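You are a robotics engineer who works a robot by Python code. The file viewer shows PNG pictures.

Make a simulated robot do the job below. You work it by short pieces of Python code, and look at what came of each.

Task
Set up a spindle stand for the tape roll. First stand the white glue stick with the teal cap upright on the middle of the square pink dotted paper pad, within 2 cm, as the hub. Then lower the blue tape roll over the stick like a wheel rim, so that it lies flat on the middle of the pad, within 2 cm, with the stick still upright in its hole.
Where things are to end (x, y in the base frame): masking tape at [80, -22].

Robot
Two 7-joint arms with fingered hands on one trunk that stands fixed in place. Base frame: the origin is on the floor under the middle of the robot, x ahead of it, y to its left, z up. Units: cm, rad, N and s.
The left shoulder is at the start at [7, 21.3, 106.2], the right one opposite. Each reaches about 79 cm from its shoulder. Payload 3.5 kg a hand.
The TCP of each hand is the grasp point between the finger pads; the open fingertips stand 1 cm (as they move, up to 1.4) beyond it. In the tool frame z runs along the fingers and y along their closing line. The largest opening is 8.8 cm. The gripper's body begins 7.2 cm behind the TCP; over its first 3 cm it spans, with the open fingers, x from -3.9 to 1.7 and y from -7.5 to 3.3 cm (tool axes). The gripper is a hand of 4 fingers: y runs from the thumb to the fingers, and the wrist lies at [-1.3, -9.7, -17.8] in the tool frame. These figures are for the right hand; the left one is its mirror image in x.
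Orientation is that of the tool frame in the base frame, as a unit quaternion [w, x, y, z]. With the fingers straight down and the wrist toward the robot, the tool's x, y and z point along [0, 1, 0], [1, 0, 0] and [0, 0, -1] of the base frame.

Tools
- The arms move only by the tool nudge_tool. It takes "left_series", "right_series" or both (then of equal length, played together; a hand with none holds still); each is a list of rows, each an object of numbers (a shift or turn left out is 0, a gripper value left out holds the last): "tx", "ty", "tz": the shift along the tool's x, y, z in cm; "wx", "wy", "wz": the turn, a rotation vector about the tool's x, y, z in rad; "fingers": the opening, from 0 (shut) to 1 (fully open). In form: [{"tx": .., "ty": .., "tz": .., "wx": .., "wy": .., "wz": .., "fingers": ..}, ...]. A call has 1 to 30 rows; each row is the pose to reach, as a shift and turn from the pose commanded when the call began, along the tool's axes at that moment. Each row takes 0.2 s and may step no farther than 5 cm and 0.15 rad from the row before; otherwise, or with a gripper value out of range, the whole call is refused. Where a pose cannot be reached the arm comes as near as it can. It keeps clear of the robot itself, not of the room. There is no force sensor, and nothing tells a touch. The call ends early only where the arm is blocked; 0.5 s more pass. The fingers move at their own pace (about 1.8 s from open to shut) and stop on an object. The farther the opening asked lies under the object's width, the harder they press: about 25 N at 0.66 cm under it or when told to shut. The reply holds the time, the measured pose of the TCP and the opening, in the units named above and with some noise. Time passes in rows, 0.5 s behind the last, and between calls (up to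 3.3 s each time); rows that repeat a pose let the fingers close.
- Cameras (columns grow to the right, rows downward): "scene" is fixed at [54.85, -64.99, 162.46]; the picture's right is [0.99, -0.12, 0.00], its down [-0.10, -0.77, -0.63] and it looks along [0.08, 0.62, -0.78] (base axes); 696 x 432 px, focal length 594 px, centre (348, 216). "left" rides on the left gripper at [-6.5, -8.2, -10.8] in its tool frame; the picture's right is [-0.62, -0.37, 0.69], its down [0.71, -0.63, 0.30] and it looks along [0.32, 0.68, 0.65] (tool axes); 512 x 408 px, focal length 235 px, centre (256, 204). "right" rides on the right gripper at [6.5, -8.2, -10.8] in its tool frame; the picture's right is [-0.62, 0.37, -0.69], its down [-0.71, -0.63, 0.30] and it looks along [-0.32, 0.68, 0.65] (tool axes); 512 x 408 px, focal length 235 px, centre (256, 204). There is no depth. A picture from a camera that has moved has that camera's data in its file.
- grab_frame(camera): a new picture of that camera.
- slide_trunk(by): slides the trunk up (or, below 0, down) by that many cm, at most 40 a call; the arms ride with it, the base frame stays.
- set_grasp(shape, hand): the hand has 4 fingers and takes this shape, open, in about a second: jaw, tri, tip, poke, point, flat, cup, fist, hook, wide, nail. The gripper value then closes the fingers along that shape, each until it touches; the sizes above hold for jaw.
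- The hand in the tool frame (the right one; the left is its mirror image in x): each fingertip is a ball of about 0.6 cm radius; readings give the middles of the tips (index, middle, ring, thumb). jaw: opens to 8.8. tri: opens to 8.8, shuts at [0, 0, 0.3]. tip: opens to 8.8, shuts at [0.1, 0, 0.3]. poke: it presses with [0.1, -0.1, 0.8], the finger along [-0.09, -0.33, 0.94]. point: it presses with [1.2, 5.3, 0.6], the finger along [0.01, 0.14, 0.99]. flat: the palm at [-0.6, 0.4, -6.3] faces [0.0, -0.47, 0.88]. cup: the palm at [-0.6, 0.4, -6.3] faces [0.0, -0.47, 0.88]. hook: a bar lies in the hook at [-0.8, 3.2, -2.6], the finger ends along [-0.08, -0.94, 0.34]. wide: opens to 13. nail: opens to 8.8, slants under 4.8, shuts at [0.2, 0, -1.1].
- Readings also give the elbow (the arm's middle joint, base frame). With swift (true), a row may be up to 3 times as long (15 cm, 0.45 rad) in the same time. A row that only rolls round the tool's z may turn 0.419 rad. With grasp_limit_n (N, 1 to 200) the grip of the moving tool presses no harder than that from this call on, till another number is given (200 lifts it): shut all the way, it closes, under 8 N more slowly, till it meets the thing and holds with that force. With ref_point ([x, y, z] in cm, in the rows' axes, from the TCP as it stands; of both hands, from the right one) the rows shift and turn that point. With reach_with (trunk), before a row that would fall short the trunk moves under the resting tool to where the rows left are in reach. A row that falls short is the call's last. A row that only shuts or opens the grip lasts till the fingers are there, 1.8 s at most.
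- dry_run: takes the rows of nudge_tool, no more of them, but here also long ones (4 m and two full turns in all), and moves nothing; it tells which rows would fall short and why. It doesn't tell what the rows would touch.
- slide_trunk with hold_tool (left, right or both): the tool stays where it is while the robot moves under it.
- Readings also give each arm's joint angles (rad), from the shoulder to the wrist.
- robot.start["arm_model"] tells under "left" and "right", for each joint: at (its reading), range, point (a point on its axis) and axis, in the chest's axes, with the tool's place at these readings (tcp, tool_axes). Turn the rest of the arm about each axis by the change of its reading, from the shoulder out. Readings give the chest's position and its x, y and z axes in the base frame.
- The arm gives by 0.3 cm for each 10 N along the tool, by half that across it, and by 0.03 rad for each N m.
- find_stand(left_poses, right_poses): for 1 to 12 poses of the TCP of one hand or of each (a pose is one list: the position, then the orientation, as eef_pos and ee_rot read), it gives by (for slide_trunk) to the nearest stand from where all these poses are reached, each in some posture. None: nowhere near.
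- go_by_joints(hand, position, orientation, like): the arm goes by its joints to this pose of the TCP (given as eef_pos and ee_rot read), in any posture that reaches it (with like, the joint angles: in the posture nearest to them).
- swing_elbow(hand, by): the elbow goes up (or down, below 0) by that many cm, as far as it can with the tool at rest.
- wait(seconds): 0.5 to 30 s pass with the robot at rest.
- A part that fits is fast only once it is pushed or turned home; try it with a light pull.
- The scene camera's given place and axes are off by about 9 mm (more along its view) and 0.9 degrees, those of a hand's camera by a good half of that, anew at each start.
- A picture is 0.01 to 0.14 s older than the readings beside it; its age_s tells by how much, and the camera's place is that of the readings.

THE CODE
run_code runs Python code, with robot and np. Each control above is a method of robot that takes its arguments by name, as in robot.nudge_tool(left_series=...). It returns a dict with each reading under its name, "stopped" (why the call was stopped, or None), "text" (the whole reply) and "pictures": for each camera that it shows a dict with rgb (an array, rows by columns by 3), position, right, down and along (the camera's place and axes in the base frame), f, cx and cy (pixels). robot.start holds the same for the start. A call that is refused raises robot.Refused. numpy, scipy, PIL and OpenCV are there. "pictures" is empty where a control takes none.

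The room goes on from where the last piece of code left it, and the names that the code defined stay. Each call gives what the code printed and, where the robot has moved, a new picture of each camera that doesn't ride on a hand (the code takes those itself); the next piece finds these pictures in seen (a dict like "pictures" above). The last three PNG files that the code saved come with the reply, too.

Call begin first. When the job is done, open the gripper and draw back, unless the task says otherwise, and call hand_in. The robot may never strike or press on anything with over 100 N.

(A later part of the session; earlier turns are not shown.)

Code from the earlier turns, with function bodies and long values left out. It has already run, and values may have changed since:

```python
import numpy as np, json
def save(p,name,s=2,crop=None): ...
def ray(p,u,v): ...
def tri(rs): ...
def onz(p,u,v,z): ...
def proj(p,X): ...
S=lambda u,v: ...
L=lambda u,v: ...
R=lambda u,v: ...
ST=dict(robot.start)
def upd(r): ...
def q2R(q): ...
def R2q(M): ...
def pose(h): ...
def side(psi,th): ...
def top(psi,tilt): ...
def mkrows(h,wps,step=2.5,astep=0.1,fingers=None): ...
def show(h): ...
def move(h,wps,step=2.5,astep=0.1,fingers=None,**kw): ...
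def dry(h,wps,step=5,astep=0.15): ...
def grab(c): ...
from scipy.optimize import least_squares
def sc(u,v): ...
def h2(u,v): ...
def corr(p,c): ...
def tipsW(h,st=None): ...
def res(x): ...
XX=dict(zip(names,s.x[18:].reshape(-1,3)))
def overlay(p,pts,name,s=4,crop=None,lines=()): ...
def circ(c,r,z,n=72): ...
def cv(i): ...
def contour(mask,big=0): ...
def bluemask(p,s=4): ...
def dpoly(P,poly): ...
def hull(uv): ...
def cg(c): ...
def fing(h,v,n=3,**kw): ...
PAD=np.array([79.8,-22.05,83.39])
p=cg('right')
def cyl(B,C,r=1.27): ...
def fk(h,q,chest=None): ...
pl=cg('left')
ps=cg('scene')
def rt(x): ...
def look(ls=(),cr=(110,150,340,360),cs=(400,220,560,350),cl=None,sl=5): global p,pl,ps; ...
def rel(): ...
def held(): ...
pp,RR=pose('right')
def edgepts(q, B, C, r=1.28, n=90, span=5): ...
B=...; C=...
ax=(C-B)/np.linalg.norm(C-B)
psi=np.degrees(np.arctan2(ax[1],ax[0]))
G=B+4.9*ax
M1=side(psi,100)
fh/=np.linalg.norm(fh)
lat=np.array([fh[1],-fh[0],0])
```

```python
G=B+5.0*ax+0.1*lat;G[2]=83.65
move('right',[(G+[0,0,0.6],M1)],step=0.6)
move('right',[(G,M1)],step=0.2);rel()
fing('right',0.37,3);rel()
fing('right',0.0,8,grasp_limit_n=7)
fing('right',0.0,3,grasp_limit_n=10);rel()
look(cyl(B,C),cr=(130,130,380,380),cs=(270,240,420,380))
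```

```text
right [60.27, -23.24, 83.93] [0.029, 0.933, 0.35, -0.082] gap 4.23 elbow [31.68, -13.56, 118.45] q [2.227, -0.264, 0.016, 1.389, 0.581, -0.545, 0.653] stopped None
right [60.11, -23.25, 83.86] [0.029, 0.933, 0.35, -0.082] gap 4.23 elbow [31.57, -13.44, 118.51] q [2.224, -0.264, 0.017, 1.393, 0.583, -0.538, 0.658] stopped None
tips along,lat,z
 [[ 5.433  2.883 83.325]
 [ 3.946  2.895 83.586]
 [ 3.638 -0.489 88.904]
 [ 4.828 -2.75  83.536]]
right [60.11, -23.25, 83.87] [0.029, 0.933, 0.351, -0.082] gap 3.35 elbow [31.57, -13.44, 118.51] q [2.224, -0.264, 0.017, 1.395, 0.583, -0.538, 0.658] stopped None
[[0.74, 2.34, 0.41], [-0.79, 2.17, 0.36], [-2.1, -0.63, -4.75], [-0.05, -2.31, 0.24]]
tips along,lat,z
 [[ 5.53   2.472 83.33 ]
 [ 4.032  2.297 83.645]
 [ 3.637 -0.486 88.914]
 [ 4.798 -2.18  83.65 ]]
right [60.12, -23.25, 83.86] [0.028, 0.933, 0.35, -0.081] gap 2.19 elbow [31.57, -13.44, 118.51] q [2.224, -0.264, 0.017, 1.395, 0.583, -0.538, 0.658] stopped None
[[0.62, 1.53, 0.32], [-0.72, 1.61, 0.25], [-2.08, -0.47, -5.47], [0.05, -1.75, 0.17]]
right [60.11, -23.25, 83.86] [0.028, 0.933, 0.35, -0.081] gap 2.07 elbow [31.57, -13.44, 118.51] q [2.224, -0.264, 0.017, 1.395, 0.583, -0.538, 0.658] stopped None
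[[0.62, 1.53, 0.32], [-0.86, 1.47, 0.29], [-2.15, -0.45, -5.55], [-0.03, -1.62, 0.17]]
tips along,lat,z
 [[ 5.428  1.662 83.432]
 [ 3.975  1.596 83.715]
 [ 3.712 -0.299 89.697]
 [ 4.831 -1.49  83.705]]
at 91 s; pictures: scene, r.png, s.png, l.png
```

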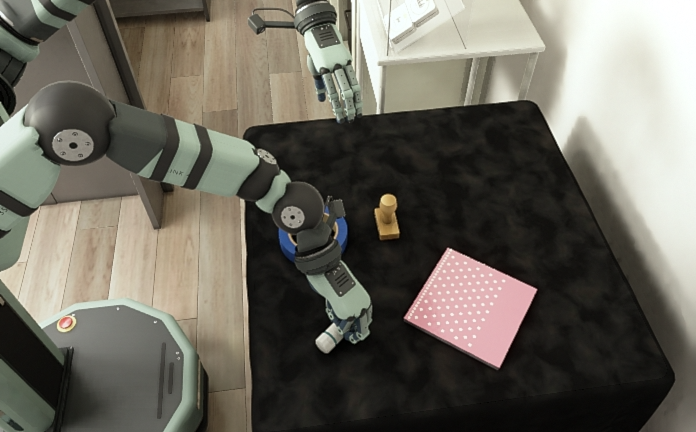

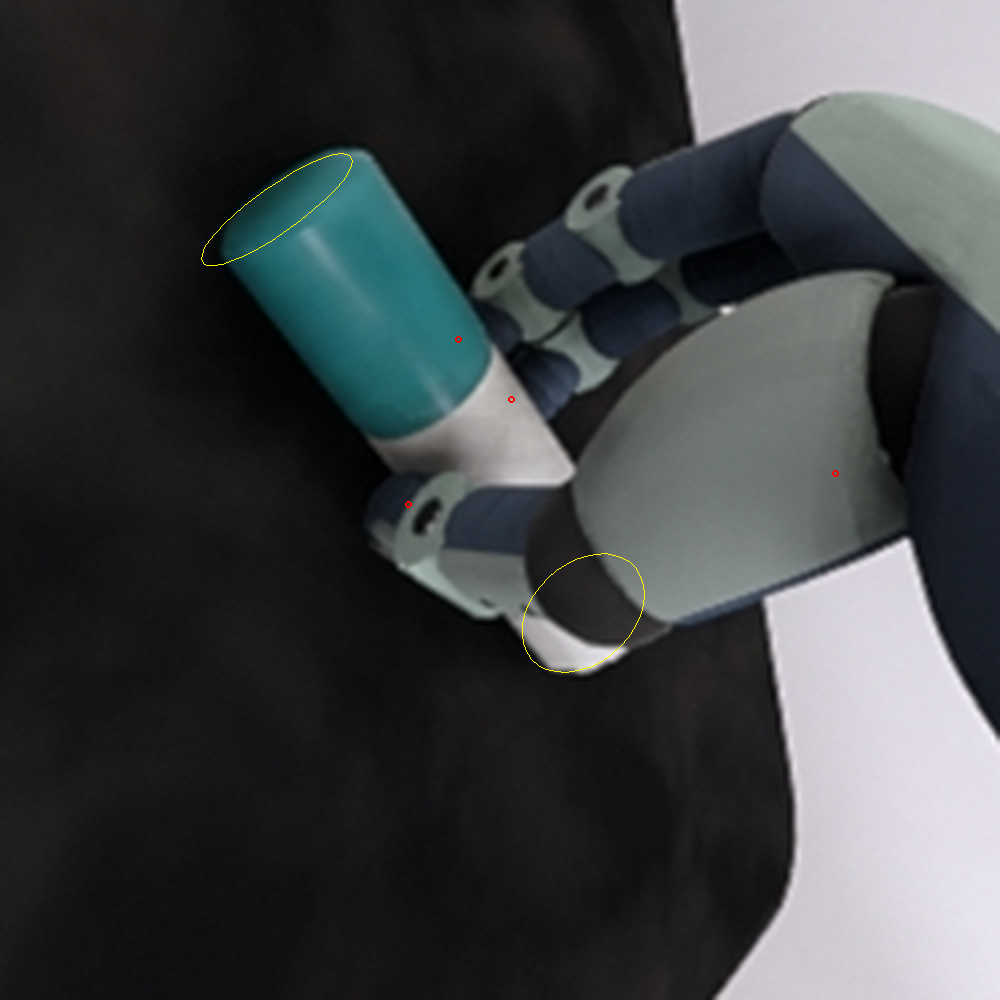

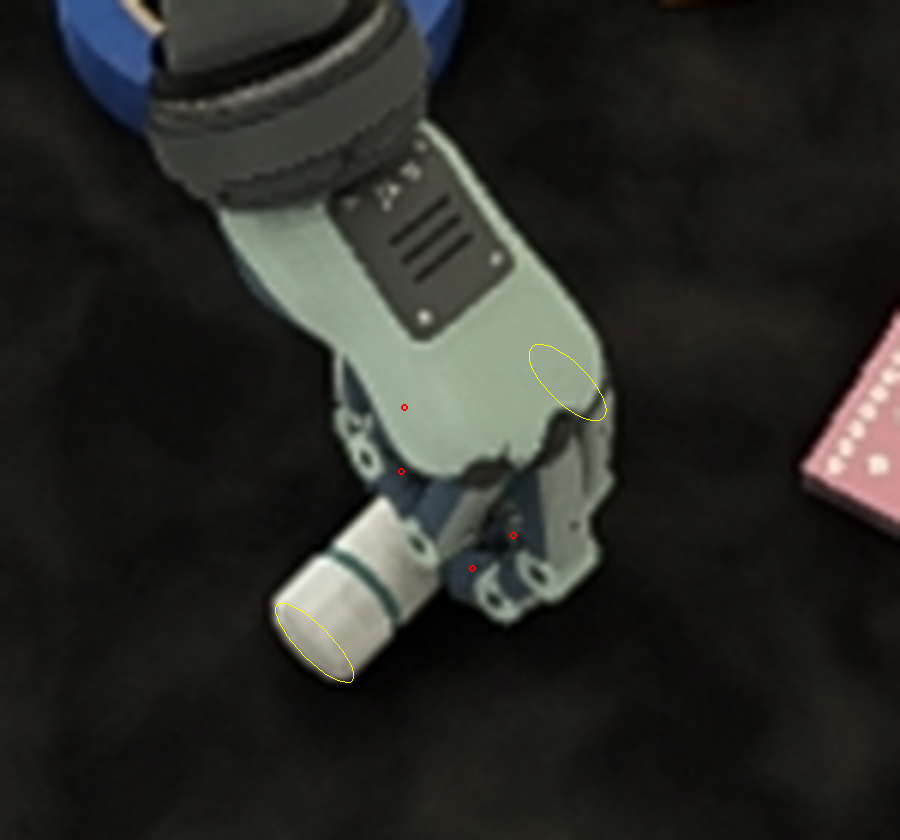

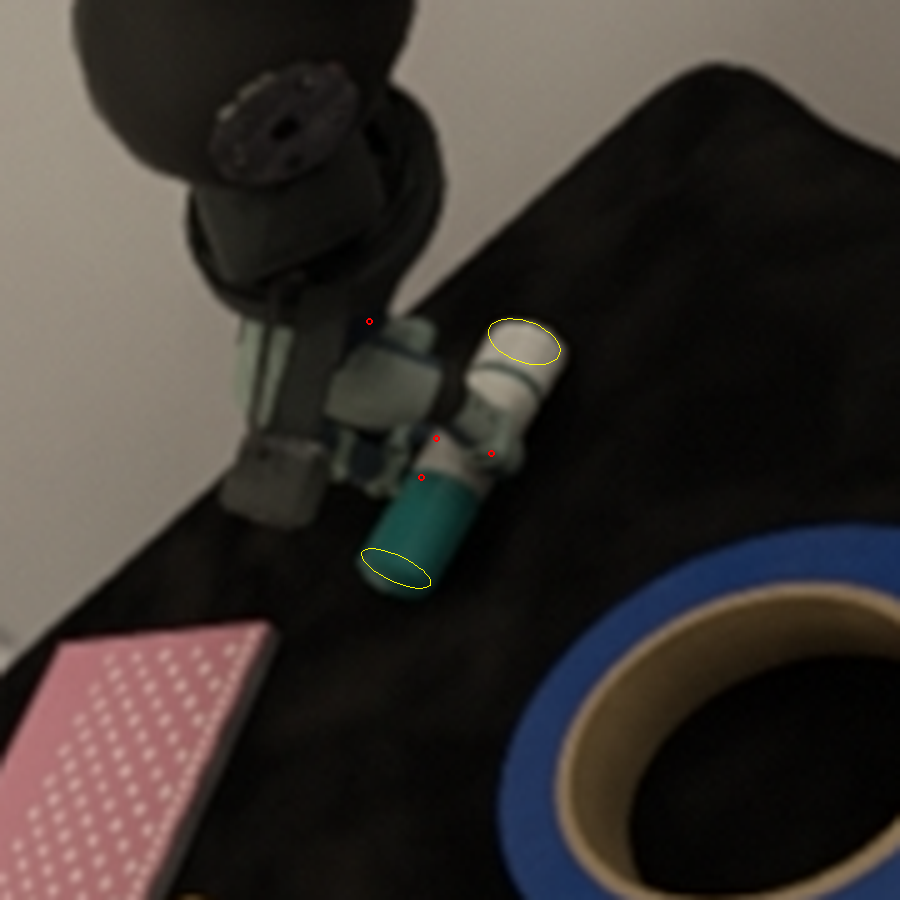

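```python
upd(robot.nudge_tool(right_series=[{'fingers':v} for v in (0.25,0.3,0.37,0.37,0.37)]));show('right')
def shift(h,d,n=3,hold=2,**kw):
    pp,RR=pose(h);t=RR.T@np.array(d,float)
    rows=[dict(zip(['tx','ty','tz'],map(float,t*min(1,(i+1)/n)))) for i in range(n+hold)]
    r=upd(robot.nudge_tool(**{h+'_series':rows},**kw));show(h);return r
shift('right',[0,0,-0.38],4);rel()
fing('right',0.0,8,grasp_limit_n=7)
fing('right',0.0,3,grasp_limit_n=10);rel()
look(cyl(B,C),cr=(130,130,380,380),cs=(270,240,420,380))
```

```text
right [60.11, -23.25, 83.87] [0.028, 0.933, 0.35, -0.081] gap 3.16 elbow [31.57, -13.44, 118.51] q [2.224, -0.264, 0.017, 1.395, 0.583, -0.538, 0.658] stopped None
right [60.17, -23.24, 83.59] [0.029, 0.933, 0.351, -0.08] gap 3.2 elbow [31.39, -13.58, 117.97] q [2.217, -0.265, 0.017, 1.389, 0.583, -0.532, 0.661] stopped None
tips along,lat,z
 [[ 5.512  2.315 83.109]
 [ 4.15   2.4   83.333]
 [ 3.643 -0.451 88.592]
 [ 4.932 -2.147 83.373]]
right [60.1, -23.23, 83.52] [0.031, 0.931, 0.353, -0.082] gap 1.95 elbow [31.33, -13.18, 118.07] q [2.217, -0.267, 0.016, 1.395, 0.583, -0.529, 0.658] stopped None
[[0.72, 1.3, 0.33], [-0.67, 1.59, 0.28], [-2.1, -0.5, -5.23], [0.0, -1.79, 0.2]]
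right [60.11, -23.28, 83.56] [0.033, 0.932, 0.352, -0.082] gap 1.75 elbow [31.57, -13.43, 118.43] q [2.217, -0.267, 0.016, 1.393, 0.583, -0.531, 0.656] stopped None
[[0.82, 1.3, 0.34], [-0.66, 1.43, 0.33], [-2.06, -0.34, -5.53], [0.0, -1.79, 0.2]]
tips along,lat,z
 [[ 5.607  1.456 83.086]
 [ 4.152  1.584 83.357]
 [ 3.806 -0.209 89.365]
 [ 4.826 -1.636 83.356]]
at 97 s; pictures: scene, r.png, s.png, l.png
```

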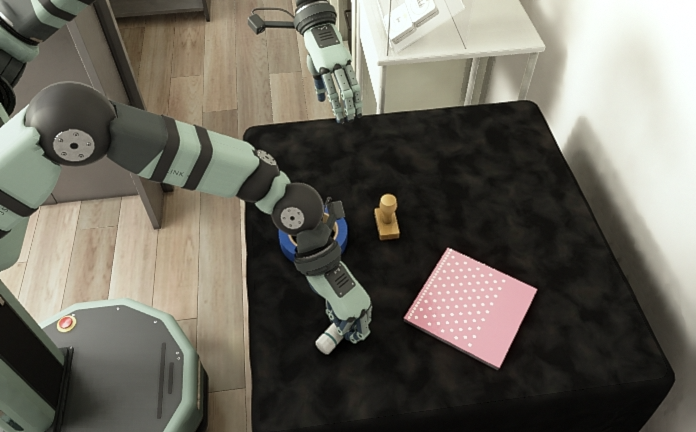

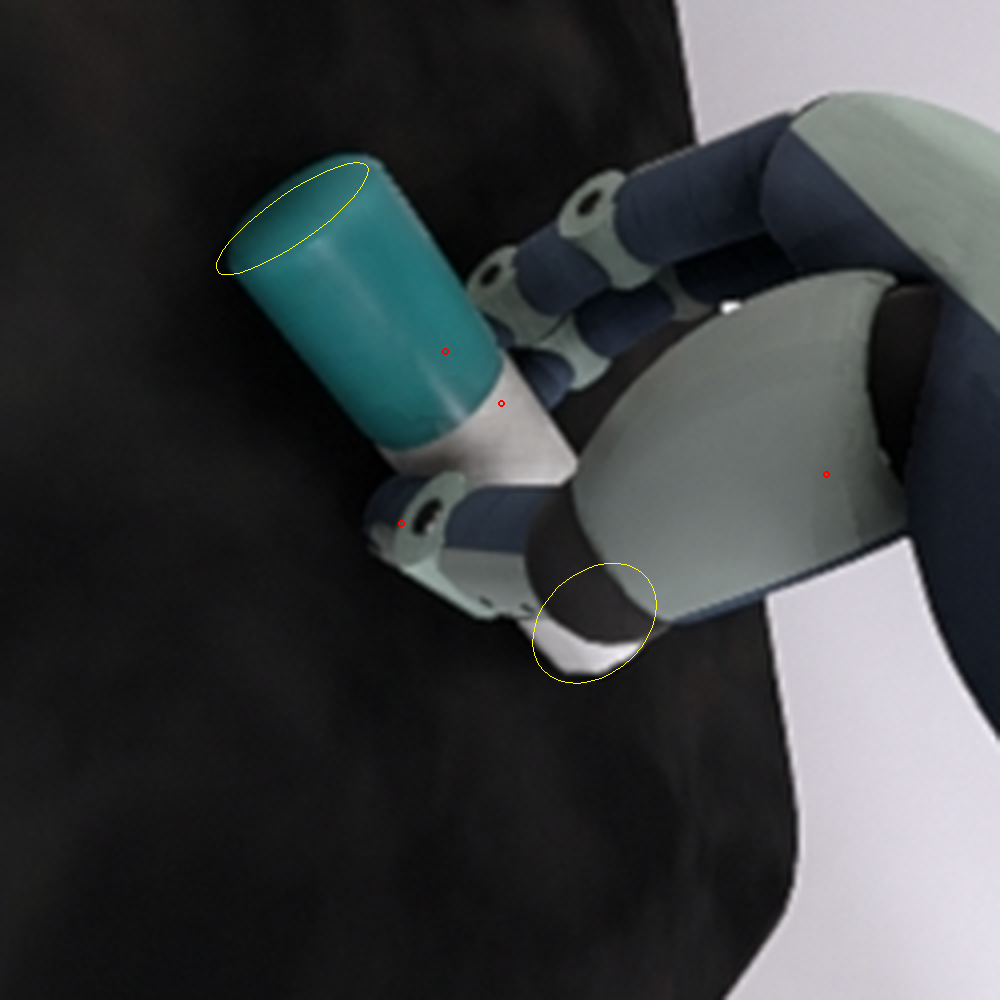

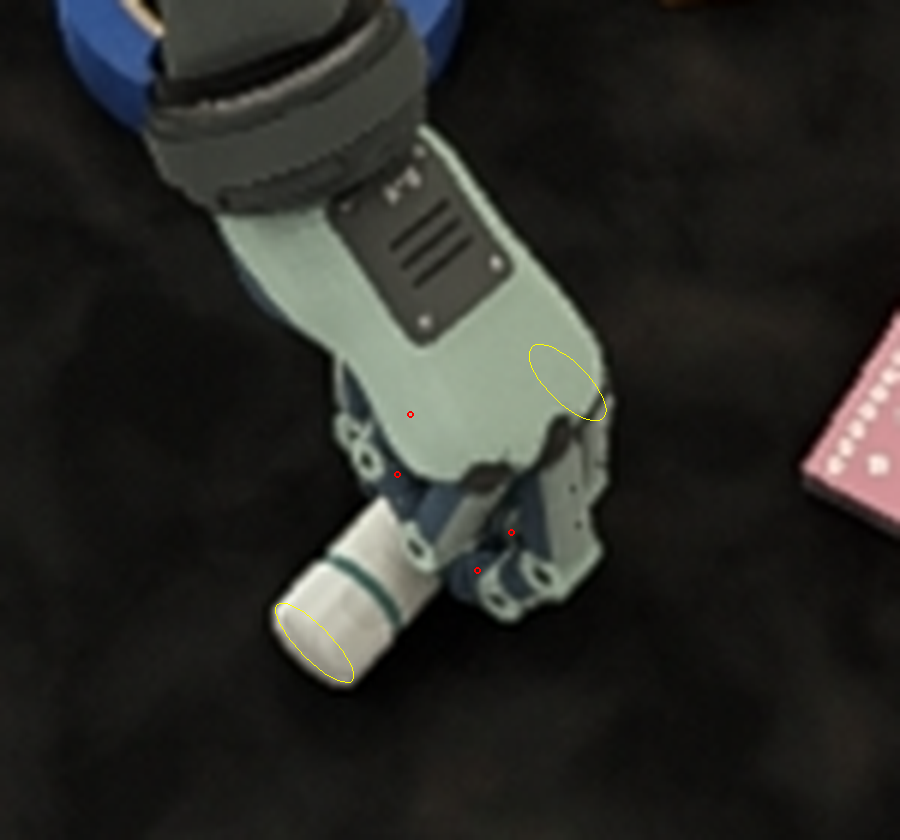

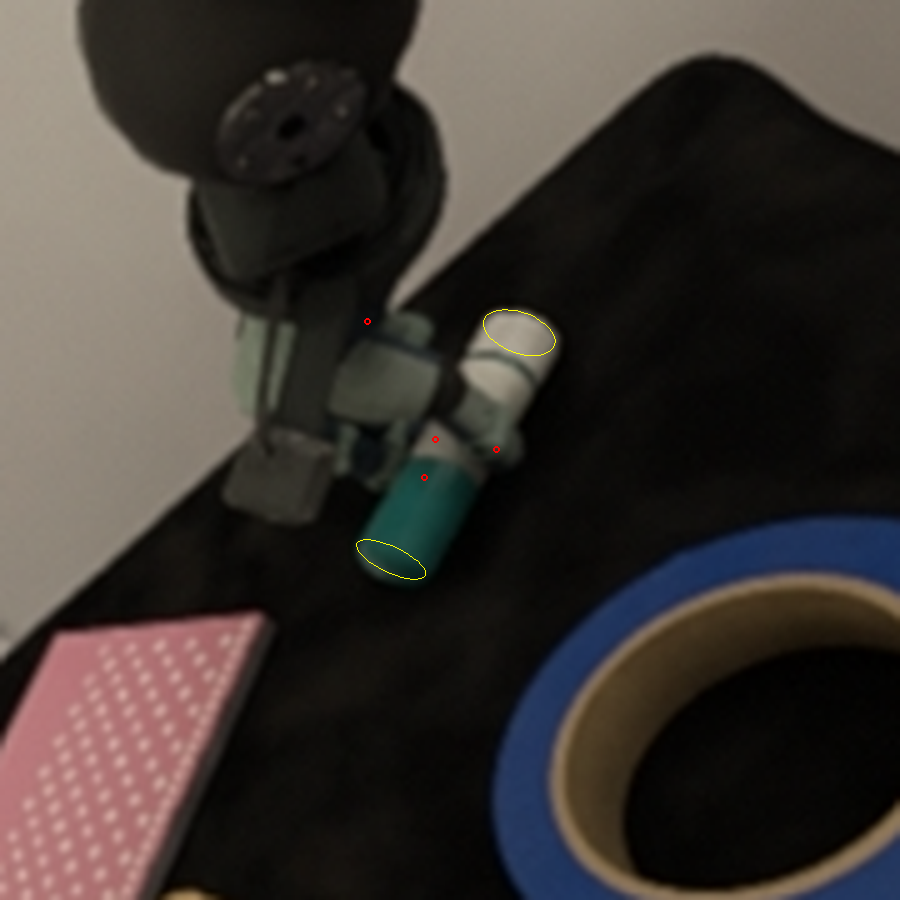

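```python
pp,RR=pose('right');Bt=RR.T@(B-pp);At=RR.T@ax;print(Bt,At)
def cap(q):
    im=q['rgb'].astype(float);m=(im[...,1]>im[...,0]*1.5+10)&(im[...,2]>im[...,0]*1.4)&(im[...,1]>im[...,2]*0.9)
    m[:100]=0;m[300:]=0;m[:,:130]=0;m[:,300:]=0
    v,u=np.nonzero(m);return (u.mean().round(2),v.mean().round(2),len(u)) if len(u) else None
def chk(): print('   cap',cap(grab('right')),'gap',ST['right_finger_gap'],ST['right_fingertips'])
chk()
shift('right',[0,0,1.5],4);chk()
upd(robot.wait(seconds=6));chk()
shift('right',[0,0,1.5],2);chk()
shift('right',[0,0,-1.8],3);chk()
upd(robot.wait(seconds=6));chk()
look(cyl(*held()),cr=(130,130,380,380),cs=(270,240,420,380))
```

```text
[-4.803 -0.151  0.755] [ 0.984 -0.    -0.179]
   cap (np.float64(220.53), np.float64(204.43), 2972) gap 1.75 [[0.82, 1.3, 0.34], [-0.66, 1.43, 0.33], [-2.06, -0.34, -5.53], [0.0, -1.79, 0.2]]
right [60.12, -23.18, 84.96] [0.03, 0.932, 0.353, -0.082] gap 1.82 elbow [31.03, -13.44, 118.94] q [2.248, -0.269, 0.017, 1.395, 0.583, -0.557, 0.641] stopped None
   cap (np.float64(220.65), np.float64(205.5), 2987) gap 1.82 [[0.69, 1.31, 0.42], [-0.85, 1.41, 0.29], [-2.13, -0.3, -5.46], [0.02, -1.89, 0.37]]
   cap (np.float64(220.29), np.float64(206.0), 2939) gap 1.73 [[0.69, 1.31, 0.42], [-0.85, 1.41, 0.29], [-2.13, -0.3, -5.46], [-0.08, -1.84, 0.35]]
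right [60.03, -23.12, 86.34] [0.03, 0.932, 0.353, -0.082] gap 1.73 elbow [30.31, -13.33, 119.94] q [2.279, -0.269, 0.016, 1.398, 0.583, -0.581, 0.625] stopped None
   cap (np.float64(220.36), np.float64(206.31), 2885) gap 1.73 [[0.69, 1.31, 0.42], [-0.85, 1.41, 0.29], [-2.13, -0.3, -5.46], [-0.08, -1.84, 0.35]]
right [60.15, -23.27, 84.6] [0.03, 0.932, 0.353, -0.082] gap 1.73 elbow [31.16, -13.77, 118.82] q [2.241, -0.265, 0.017, 1.396, 0.583, -0.548, 0.642] stopped None
   cap (np.float64(220.29), np.float64(205.85), 2947) gap 1.73 [[0.69, 1.31, 0.42], [-0.85, 1.41, 0.29], [-2.13, -0.3, -5.46], [-0.08, -1.84, 0.35]]
   cap (np.float64(221.42), np.float64(203.51), 2885) gap 1.81 [[0.69, 1.31, 0.42], [-0.68, 1.38, 0.27], [-2.13, -0.3, -5.46], [0.11, -1.8, 0.28]]
at 113 s; pictures: scene, r.png, s.png, l.png
```

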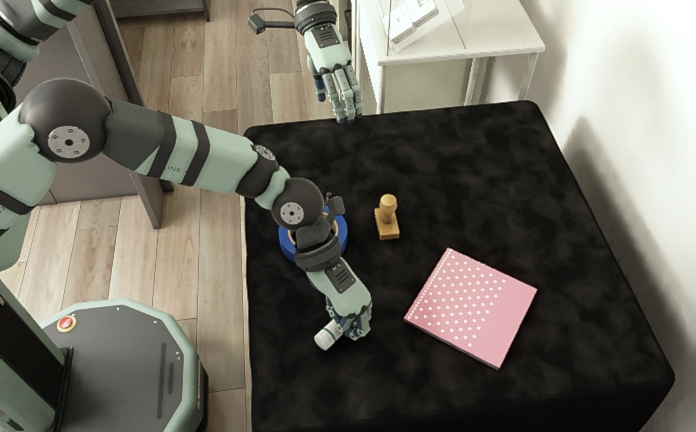

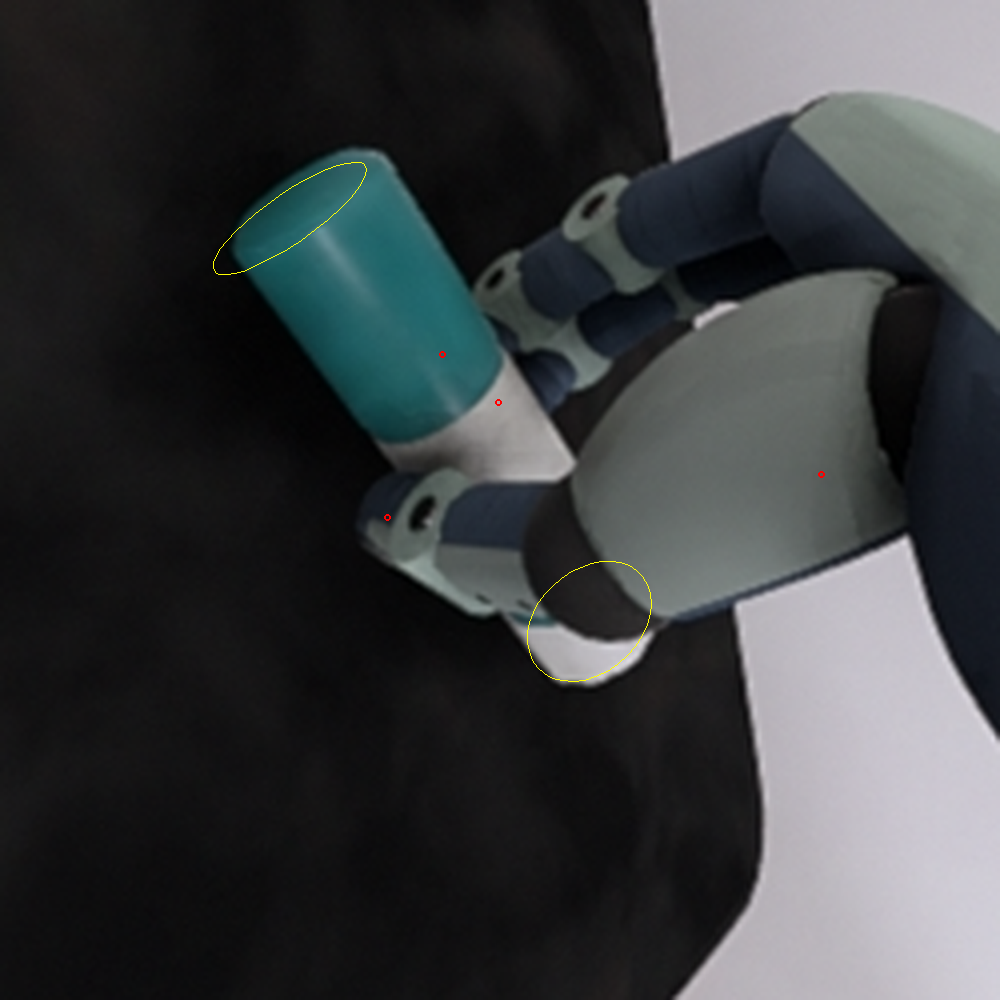

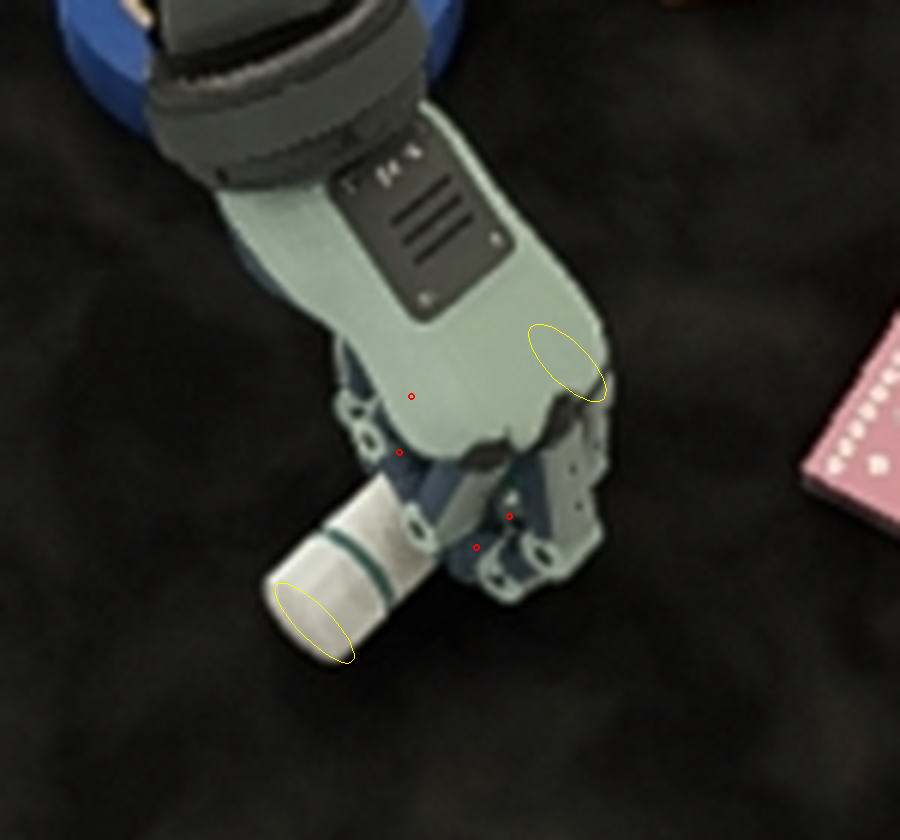

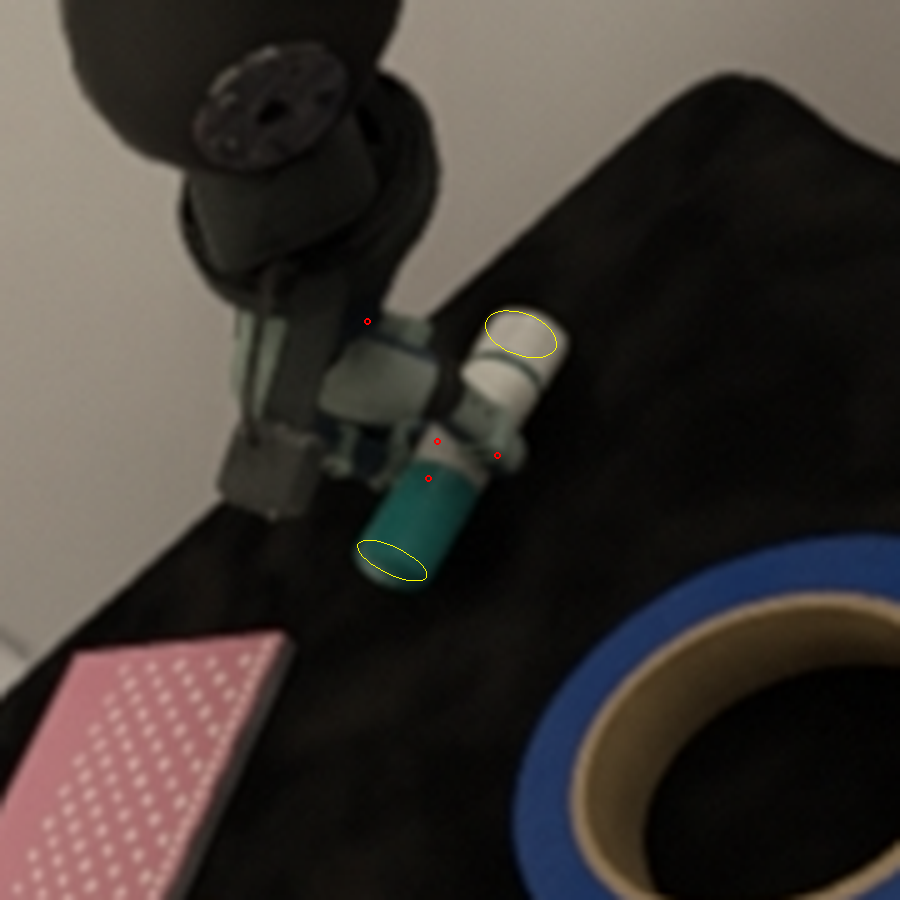

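```python
pp,RR=pose('right')
move('right',[([60,-23.2,86.5],side(psi,95)),([60,-23.2,88.3],side(psi,55)),([60,-23.2,88.7],side(psi,10))],step=1,astep=0.08);chk()
look(cyl(*held()),cr=(130,130,380,380),cs=(270,240,420,380),sl=6)
print(held())
```

```text
right [59.94, -23.13, 88.72] [-0.227, 0.715, 0.271, 0.603] gap 1.76 elbow [30.11, -35.87, 114.5] q [2.126, 0.518, -0.038, 1.986, -0.986, 0.977, 0.232] stopped None
   cap (np.float64(224.02), np.float64(207.3), 2503) gap 1.76 [[0.69, 1.31, 0.42], [-0.8, 1.39, 0.28], [-2.13, -0.3, -5.46], [0.0, -1.79, 0.22]]
(array([ 59.794, -23.071,  83.858]), array([ 59.708, -23.114,  93.258]))
at 117 s; pictures: scene, r.png, s.png, l.png
```

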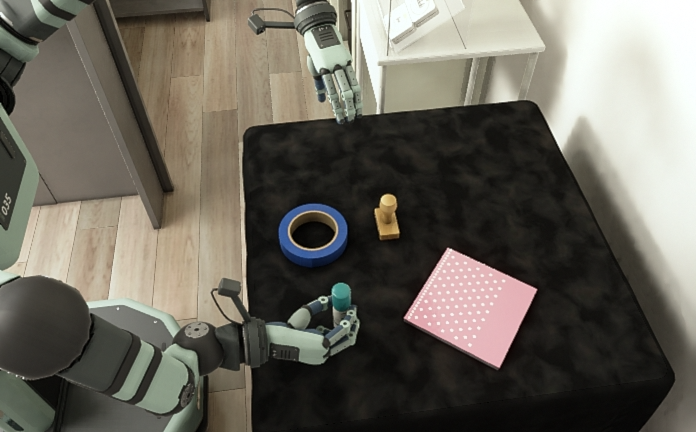

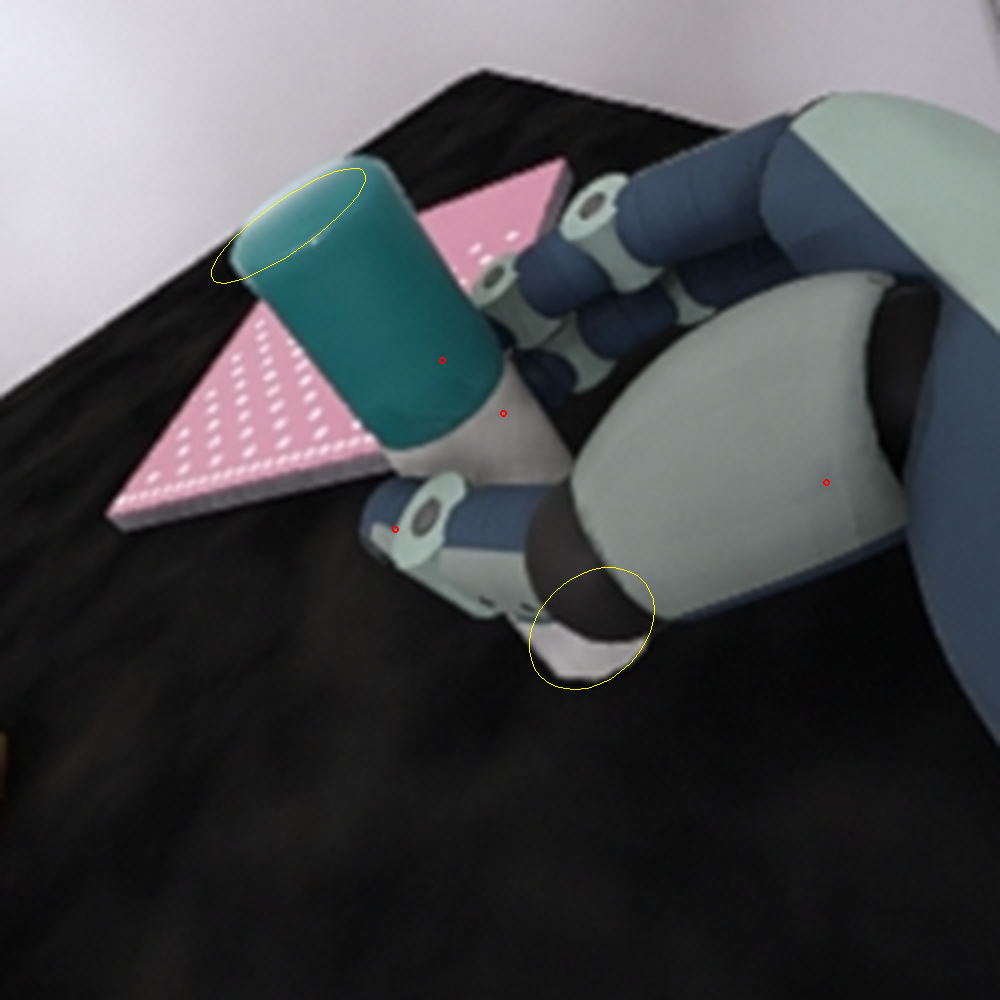

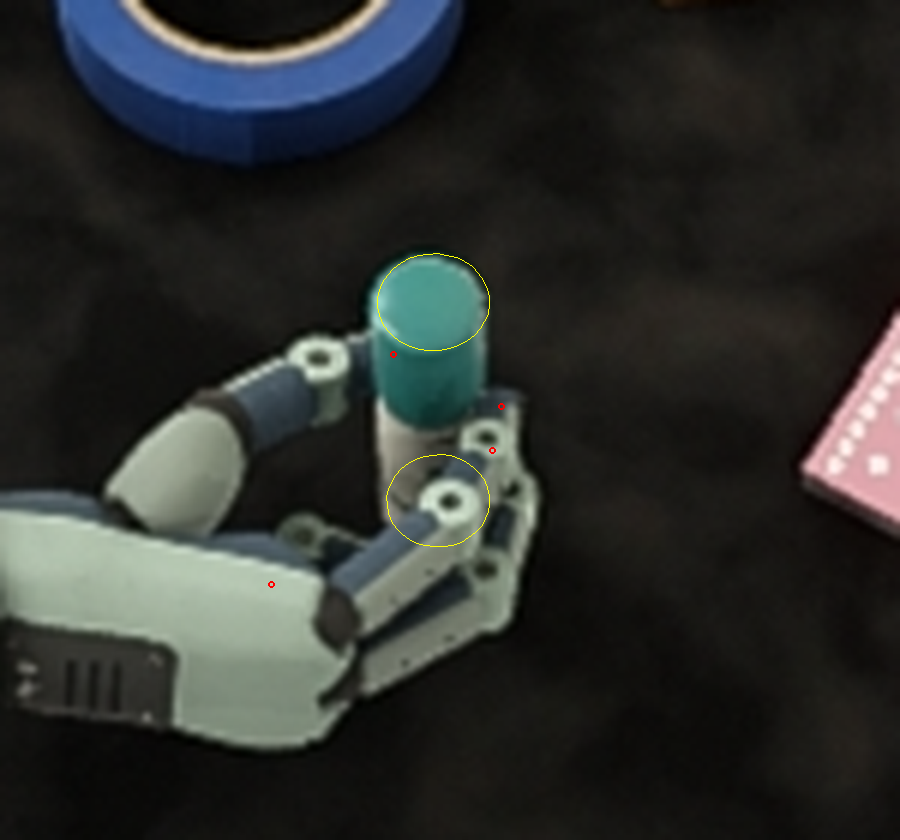

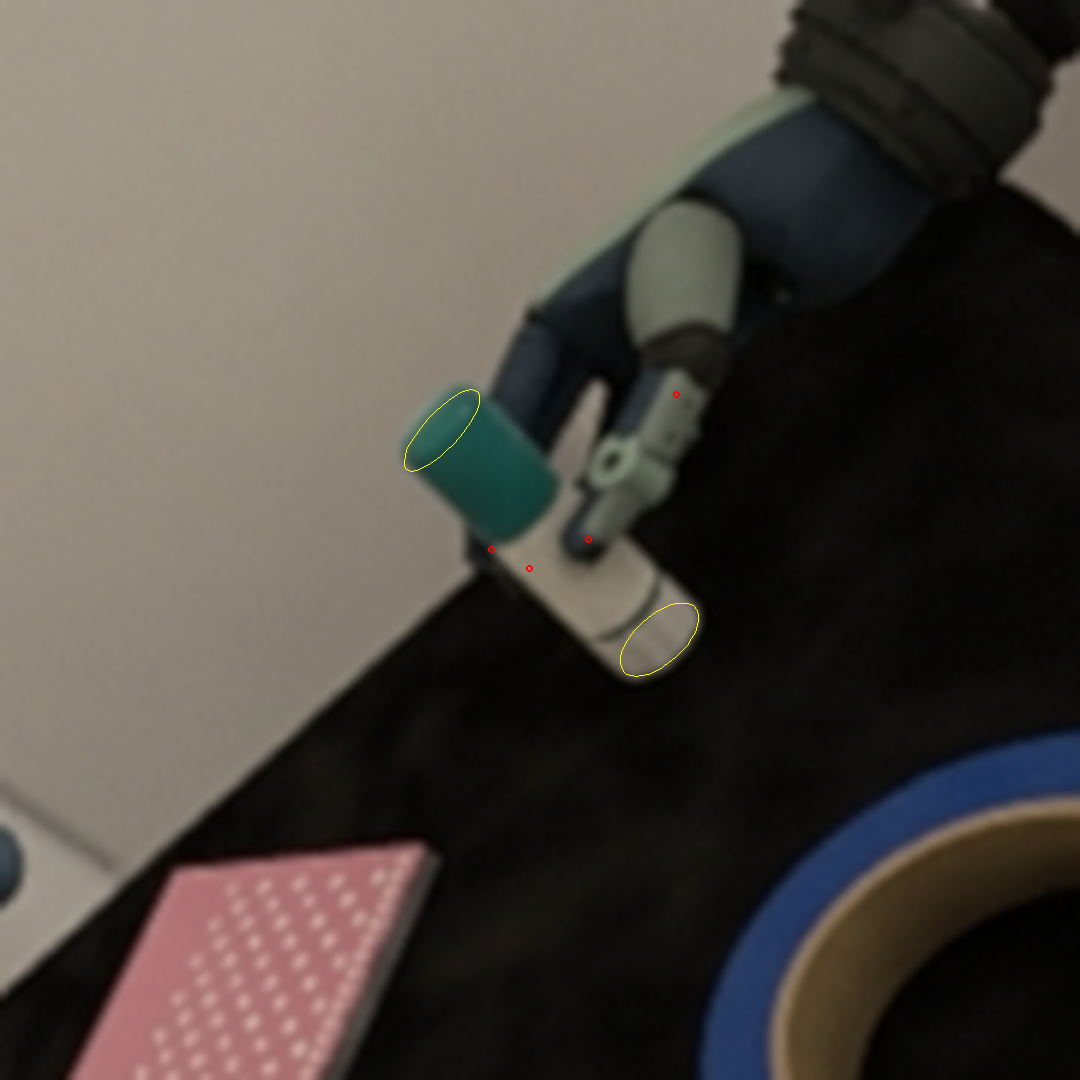

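```python
shift('right',[0,0,-0.9],5);chk();print(held()[0])
for i in range(4):
    shift('right',[0,0,-0.18],2);chk();print(held()[0])
    if ST['right_finger_gap']<1.5: break
look(cyl(*held()),cr=(130,130,380,380),cs=(270,240,420,380),sl=6)
```

```text
right [59.9, -23.18, 87.85] [-0.229, 0.715, 0.27, 0.602] gap 1.77 elbow [30.98, -35.87, 113.6] q [2.086, 0.511, -0.031, 1.969, -1.023, 0.988, 0.208] stopped None
   cap (np.float64(224.03), np.float64(207.33), 2515) gap 1.77 [[0.69, 1.31, 0.42], [-0.8, 1.39, 0.28], [-2.13, -0.3, -5.46], [-0.02, -1.79, 0.19]]
[ 59.74  -23.104  82.989]
right [59.83, -23.22, 87.71] [-0.229, 0.715, 0.27, 0.603] gap 1.8 elbow [31.06, -35.95, 113.61] q [2.079, 0.513, -0.035, 1.963, -1.033, 0.986, 0.202] stopped None
   cap (np.float64(224.46), np.float64(208.83), 2532) gap 1.8 [[0.69, 1.31, 0.42], [-0.75, 1.41, 0.3], [-2.13, -0.3, -5.46], [-0.07, -1.74, 0.24]]
[ 59.677 -23.141  82.849]
right [59.84, -23.09, 87.42] [-0.229, 0.715, 0.27, 0.602] gap 1.8 elbow [31.11, -35.99, 113.23] q [2.066, 0.511, -0.033, 1.958, -1.045, 0.99, 0.194] stopped None
   cap (np.float64(224.4), np.float64(208.82), 2540) gap 1.8 [[0.69, 1.31, 0.42], [-0.75, 1.41, 0.3], [-2.13, -0.3, -5.46], [-0.07, -1.74, 0.24]]
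[ 59.68  -23.014  82.559]
right [59.89, -23.22, 87.31] [-0.229, 0.715, 0.27, 0.603] gap 1.8 elbow [30.83, -36.06, 113.37] q [2.063, 0.511, -0.035, 1.953, -1.049, 0.988, 0.194] stopped None
   cap (np.float64(223.99), np.float64(207.77), 2538) gap 1.8 [[0.69, 1.31, 0.42], [-0.75, 1.41, 0.3], [-2.13, -0.3, -5.46], [0.06, -1.8, 0.23]]
[ 59.737 -23.141  82.449]
right [60.07, -23.17, 87.24] [-0.228, 0.715, 0.27, 0.603] gap 1.79 elbow [31.09, -35.99, 112.95] q [2.058, 0.51, -0.03, 1.95, -1.047, 0.99, 0.195] stopped None
   cap (np.float64(223.04), np.float64(206.29), 2532) gap 1.79 [[0.69, 1.31, 0.42], [-0.75, 1.41, 0.3], [-2.13, -0.3, -5.46], [0.12, -1.66, 0.2]]
[ 59.919 -23.098  82.379]
at 123 s; pictures: scene, r.png, s.png, l.png
```

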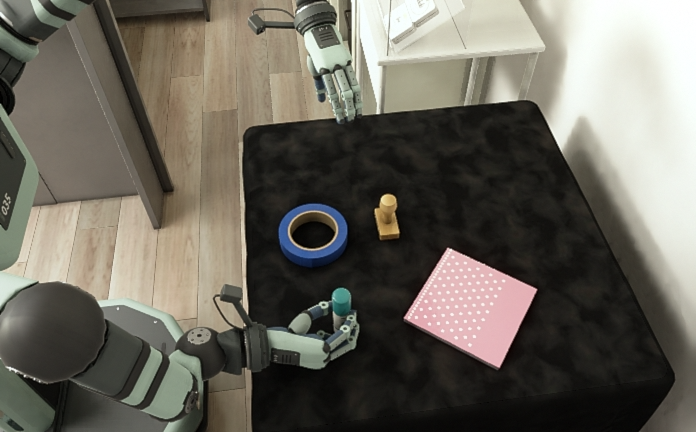

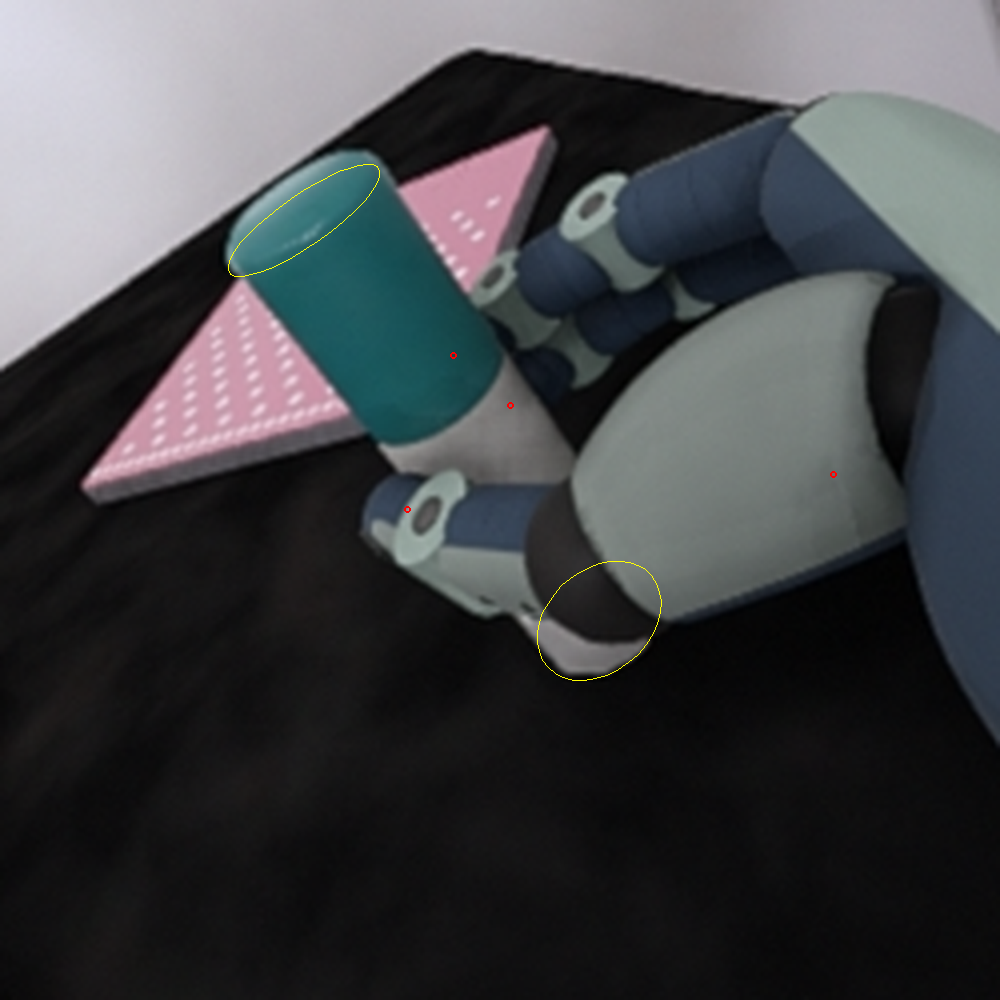

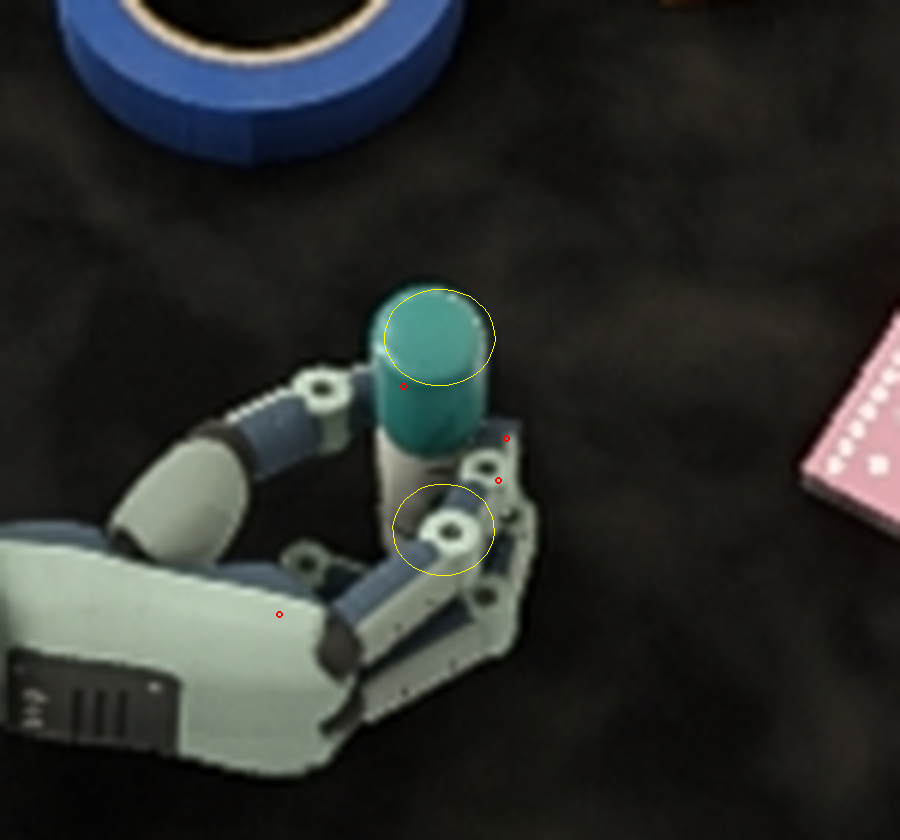

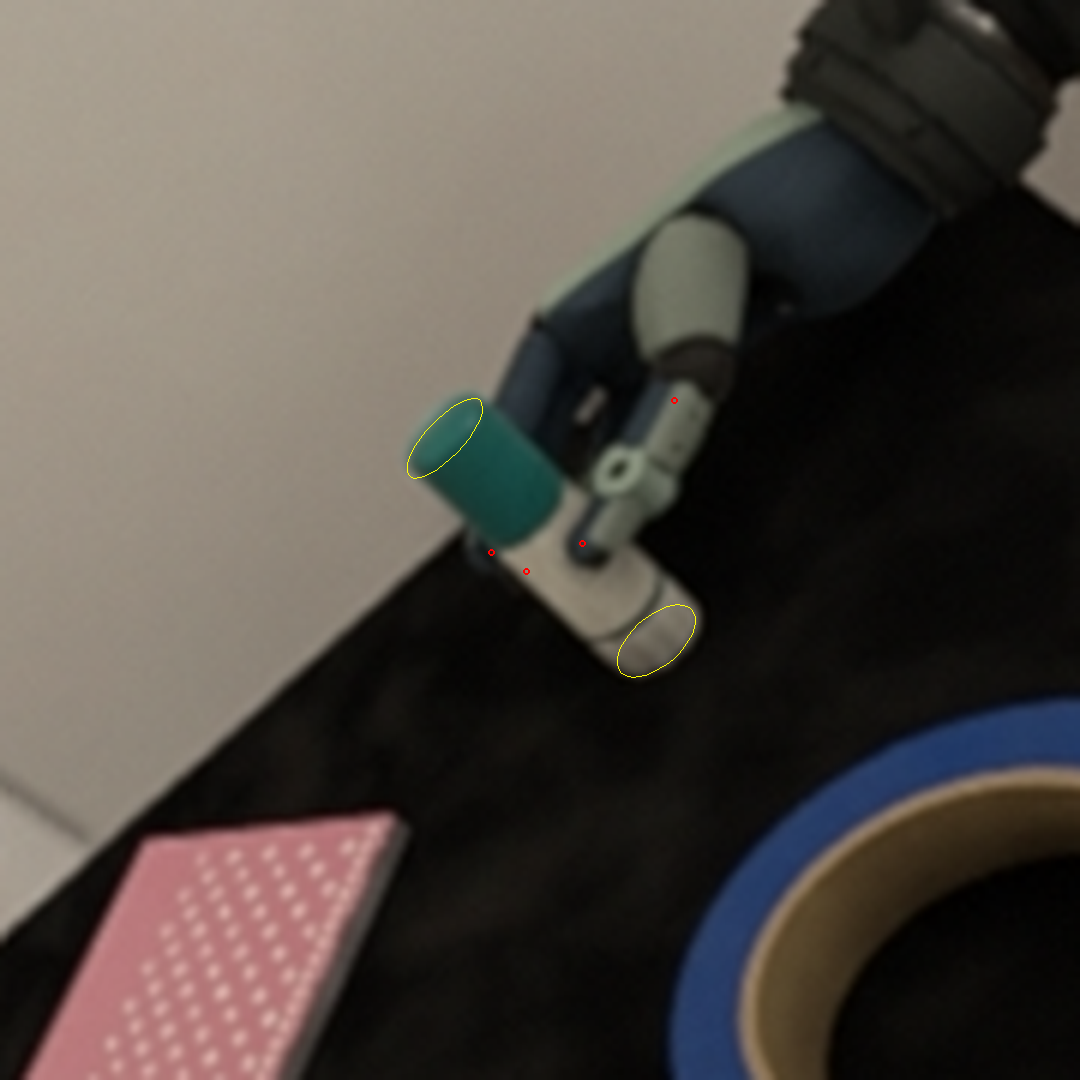

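```python
M2=side(psi,10)
shift('right',[0,0,2.0],6);chk()
move('right',[([70,-22.5,89.2],M2),([79.0,-22.1,89.2],M2),([80.15,-22.08,89.2],M2)],step=0.9);chk()
print(held())
look(cyl(*held())+[np.array([XX[k] for k in 'ABCDA']),circ(PAD,1.3,PAD[2])],cr=(130,130,380,380),cs=(390,230,550,380),sl=6)
```

```text
right [59.84, -23.08, 89.17] [-0.229, 0.715, 0.271, 0.602] gap 1.71 elbow [30.32, -36.22, 115.07] q [2.138, 0.522, -0.037, 1.995, -0.976, 0.976, 0.234] stopped None
   cap (np.float64(221.8), np.float64(207.87), 2504) gap 1.71 [[0.69, 1.31, 0.42], [-0.53, 1.41, 0.28], [-2.13, -0.3, -5.46], [-0.06, -1.78, 0.33]]
right [80.29, -22.14, 89.12] [-0.224, 0.719, 0.27, 0.6] gap 1.75 elbow [35.31, -29.76, 106.5] q [1.772, 0.332, 0.394, 0.955, -0.239, 0.471, 0.85] stopped None
   cap (np.float64(223.28), np.float64(208.1), 2597) gap 1.75 [[0.69, 1.31, 0.42], [-0.7, 1.44, 0.26], [-2.13, -0.3, -5.46], [0.05, -1.84, 0.2]]
(array([ 80.106, -22.112,  84.259]), array([ 80.095, -22.093,  93.659]))
at 130 s; pictures: scene, r.png, s.png, l.png
```

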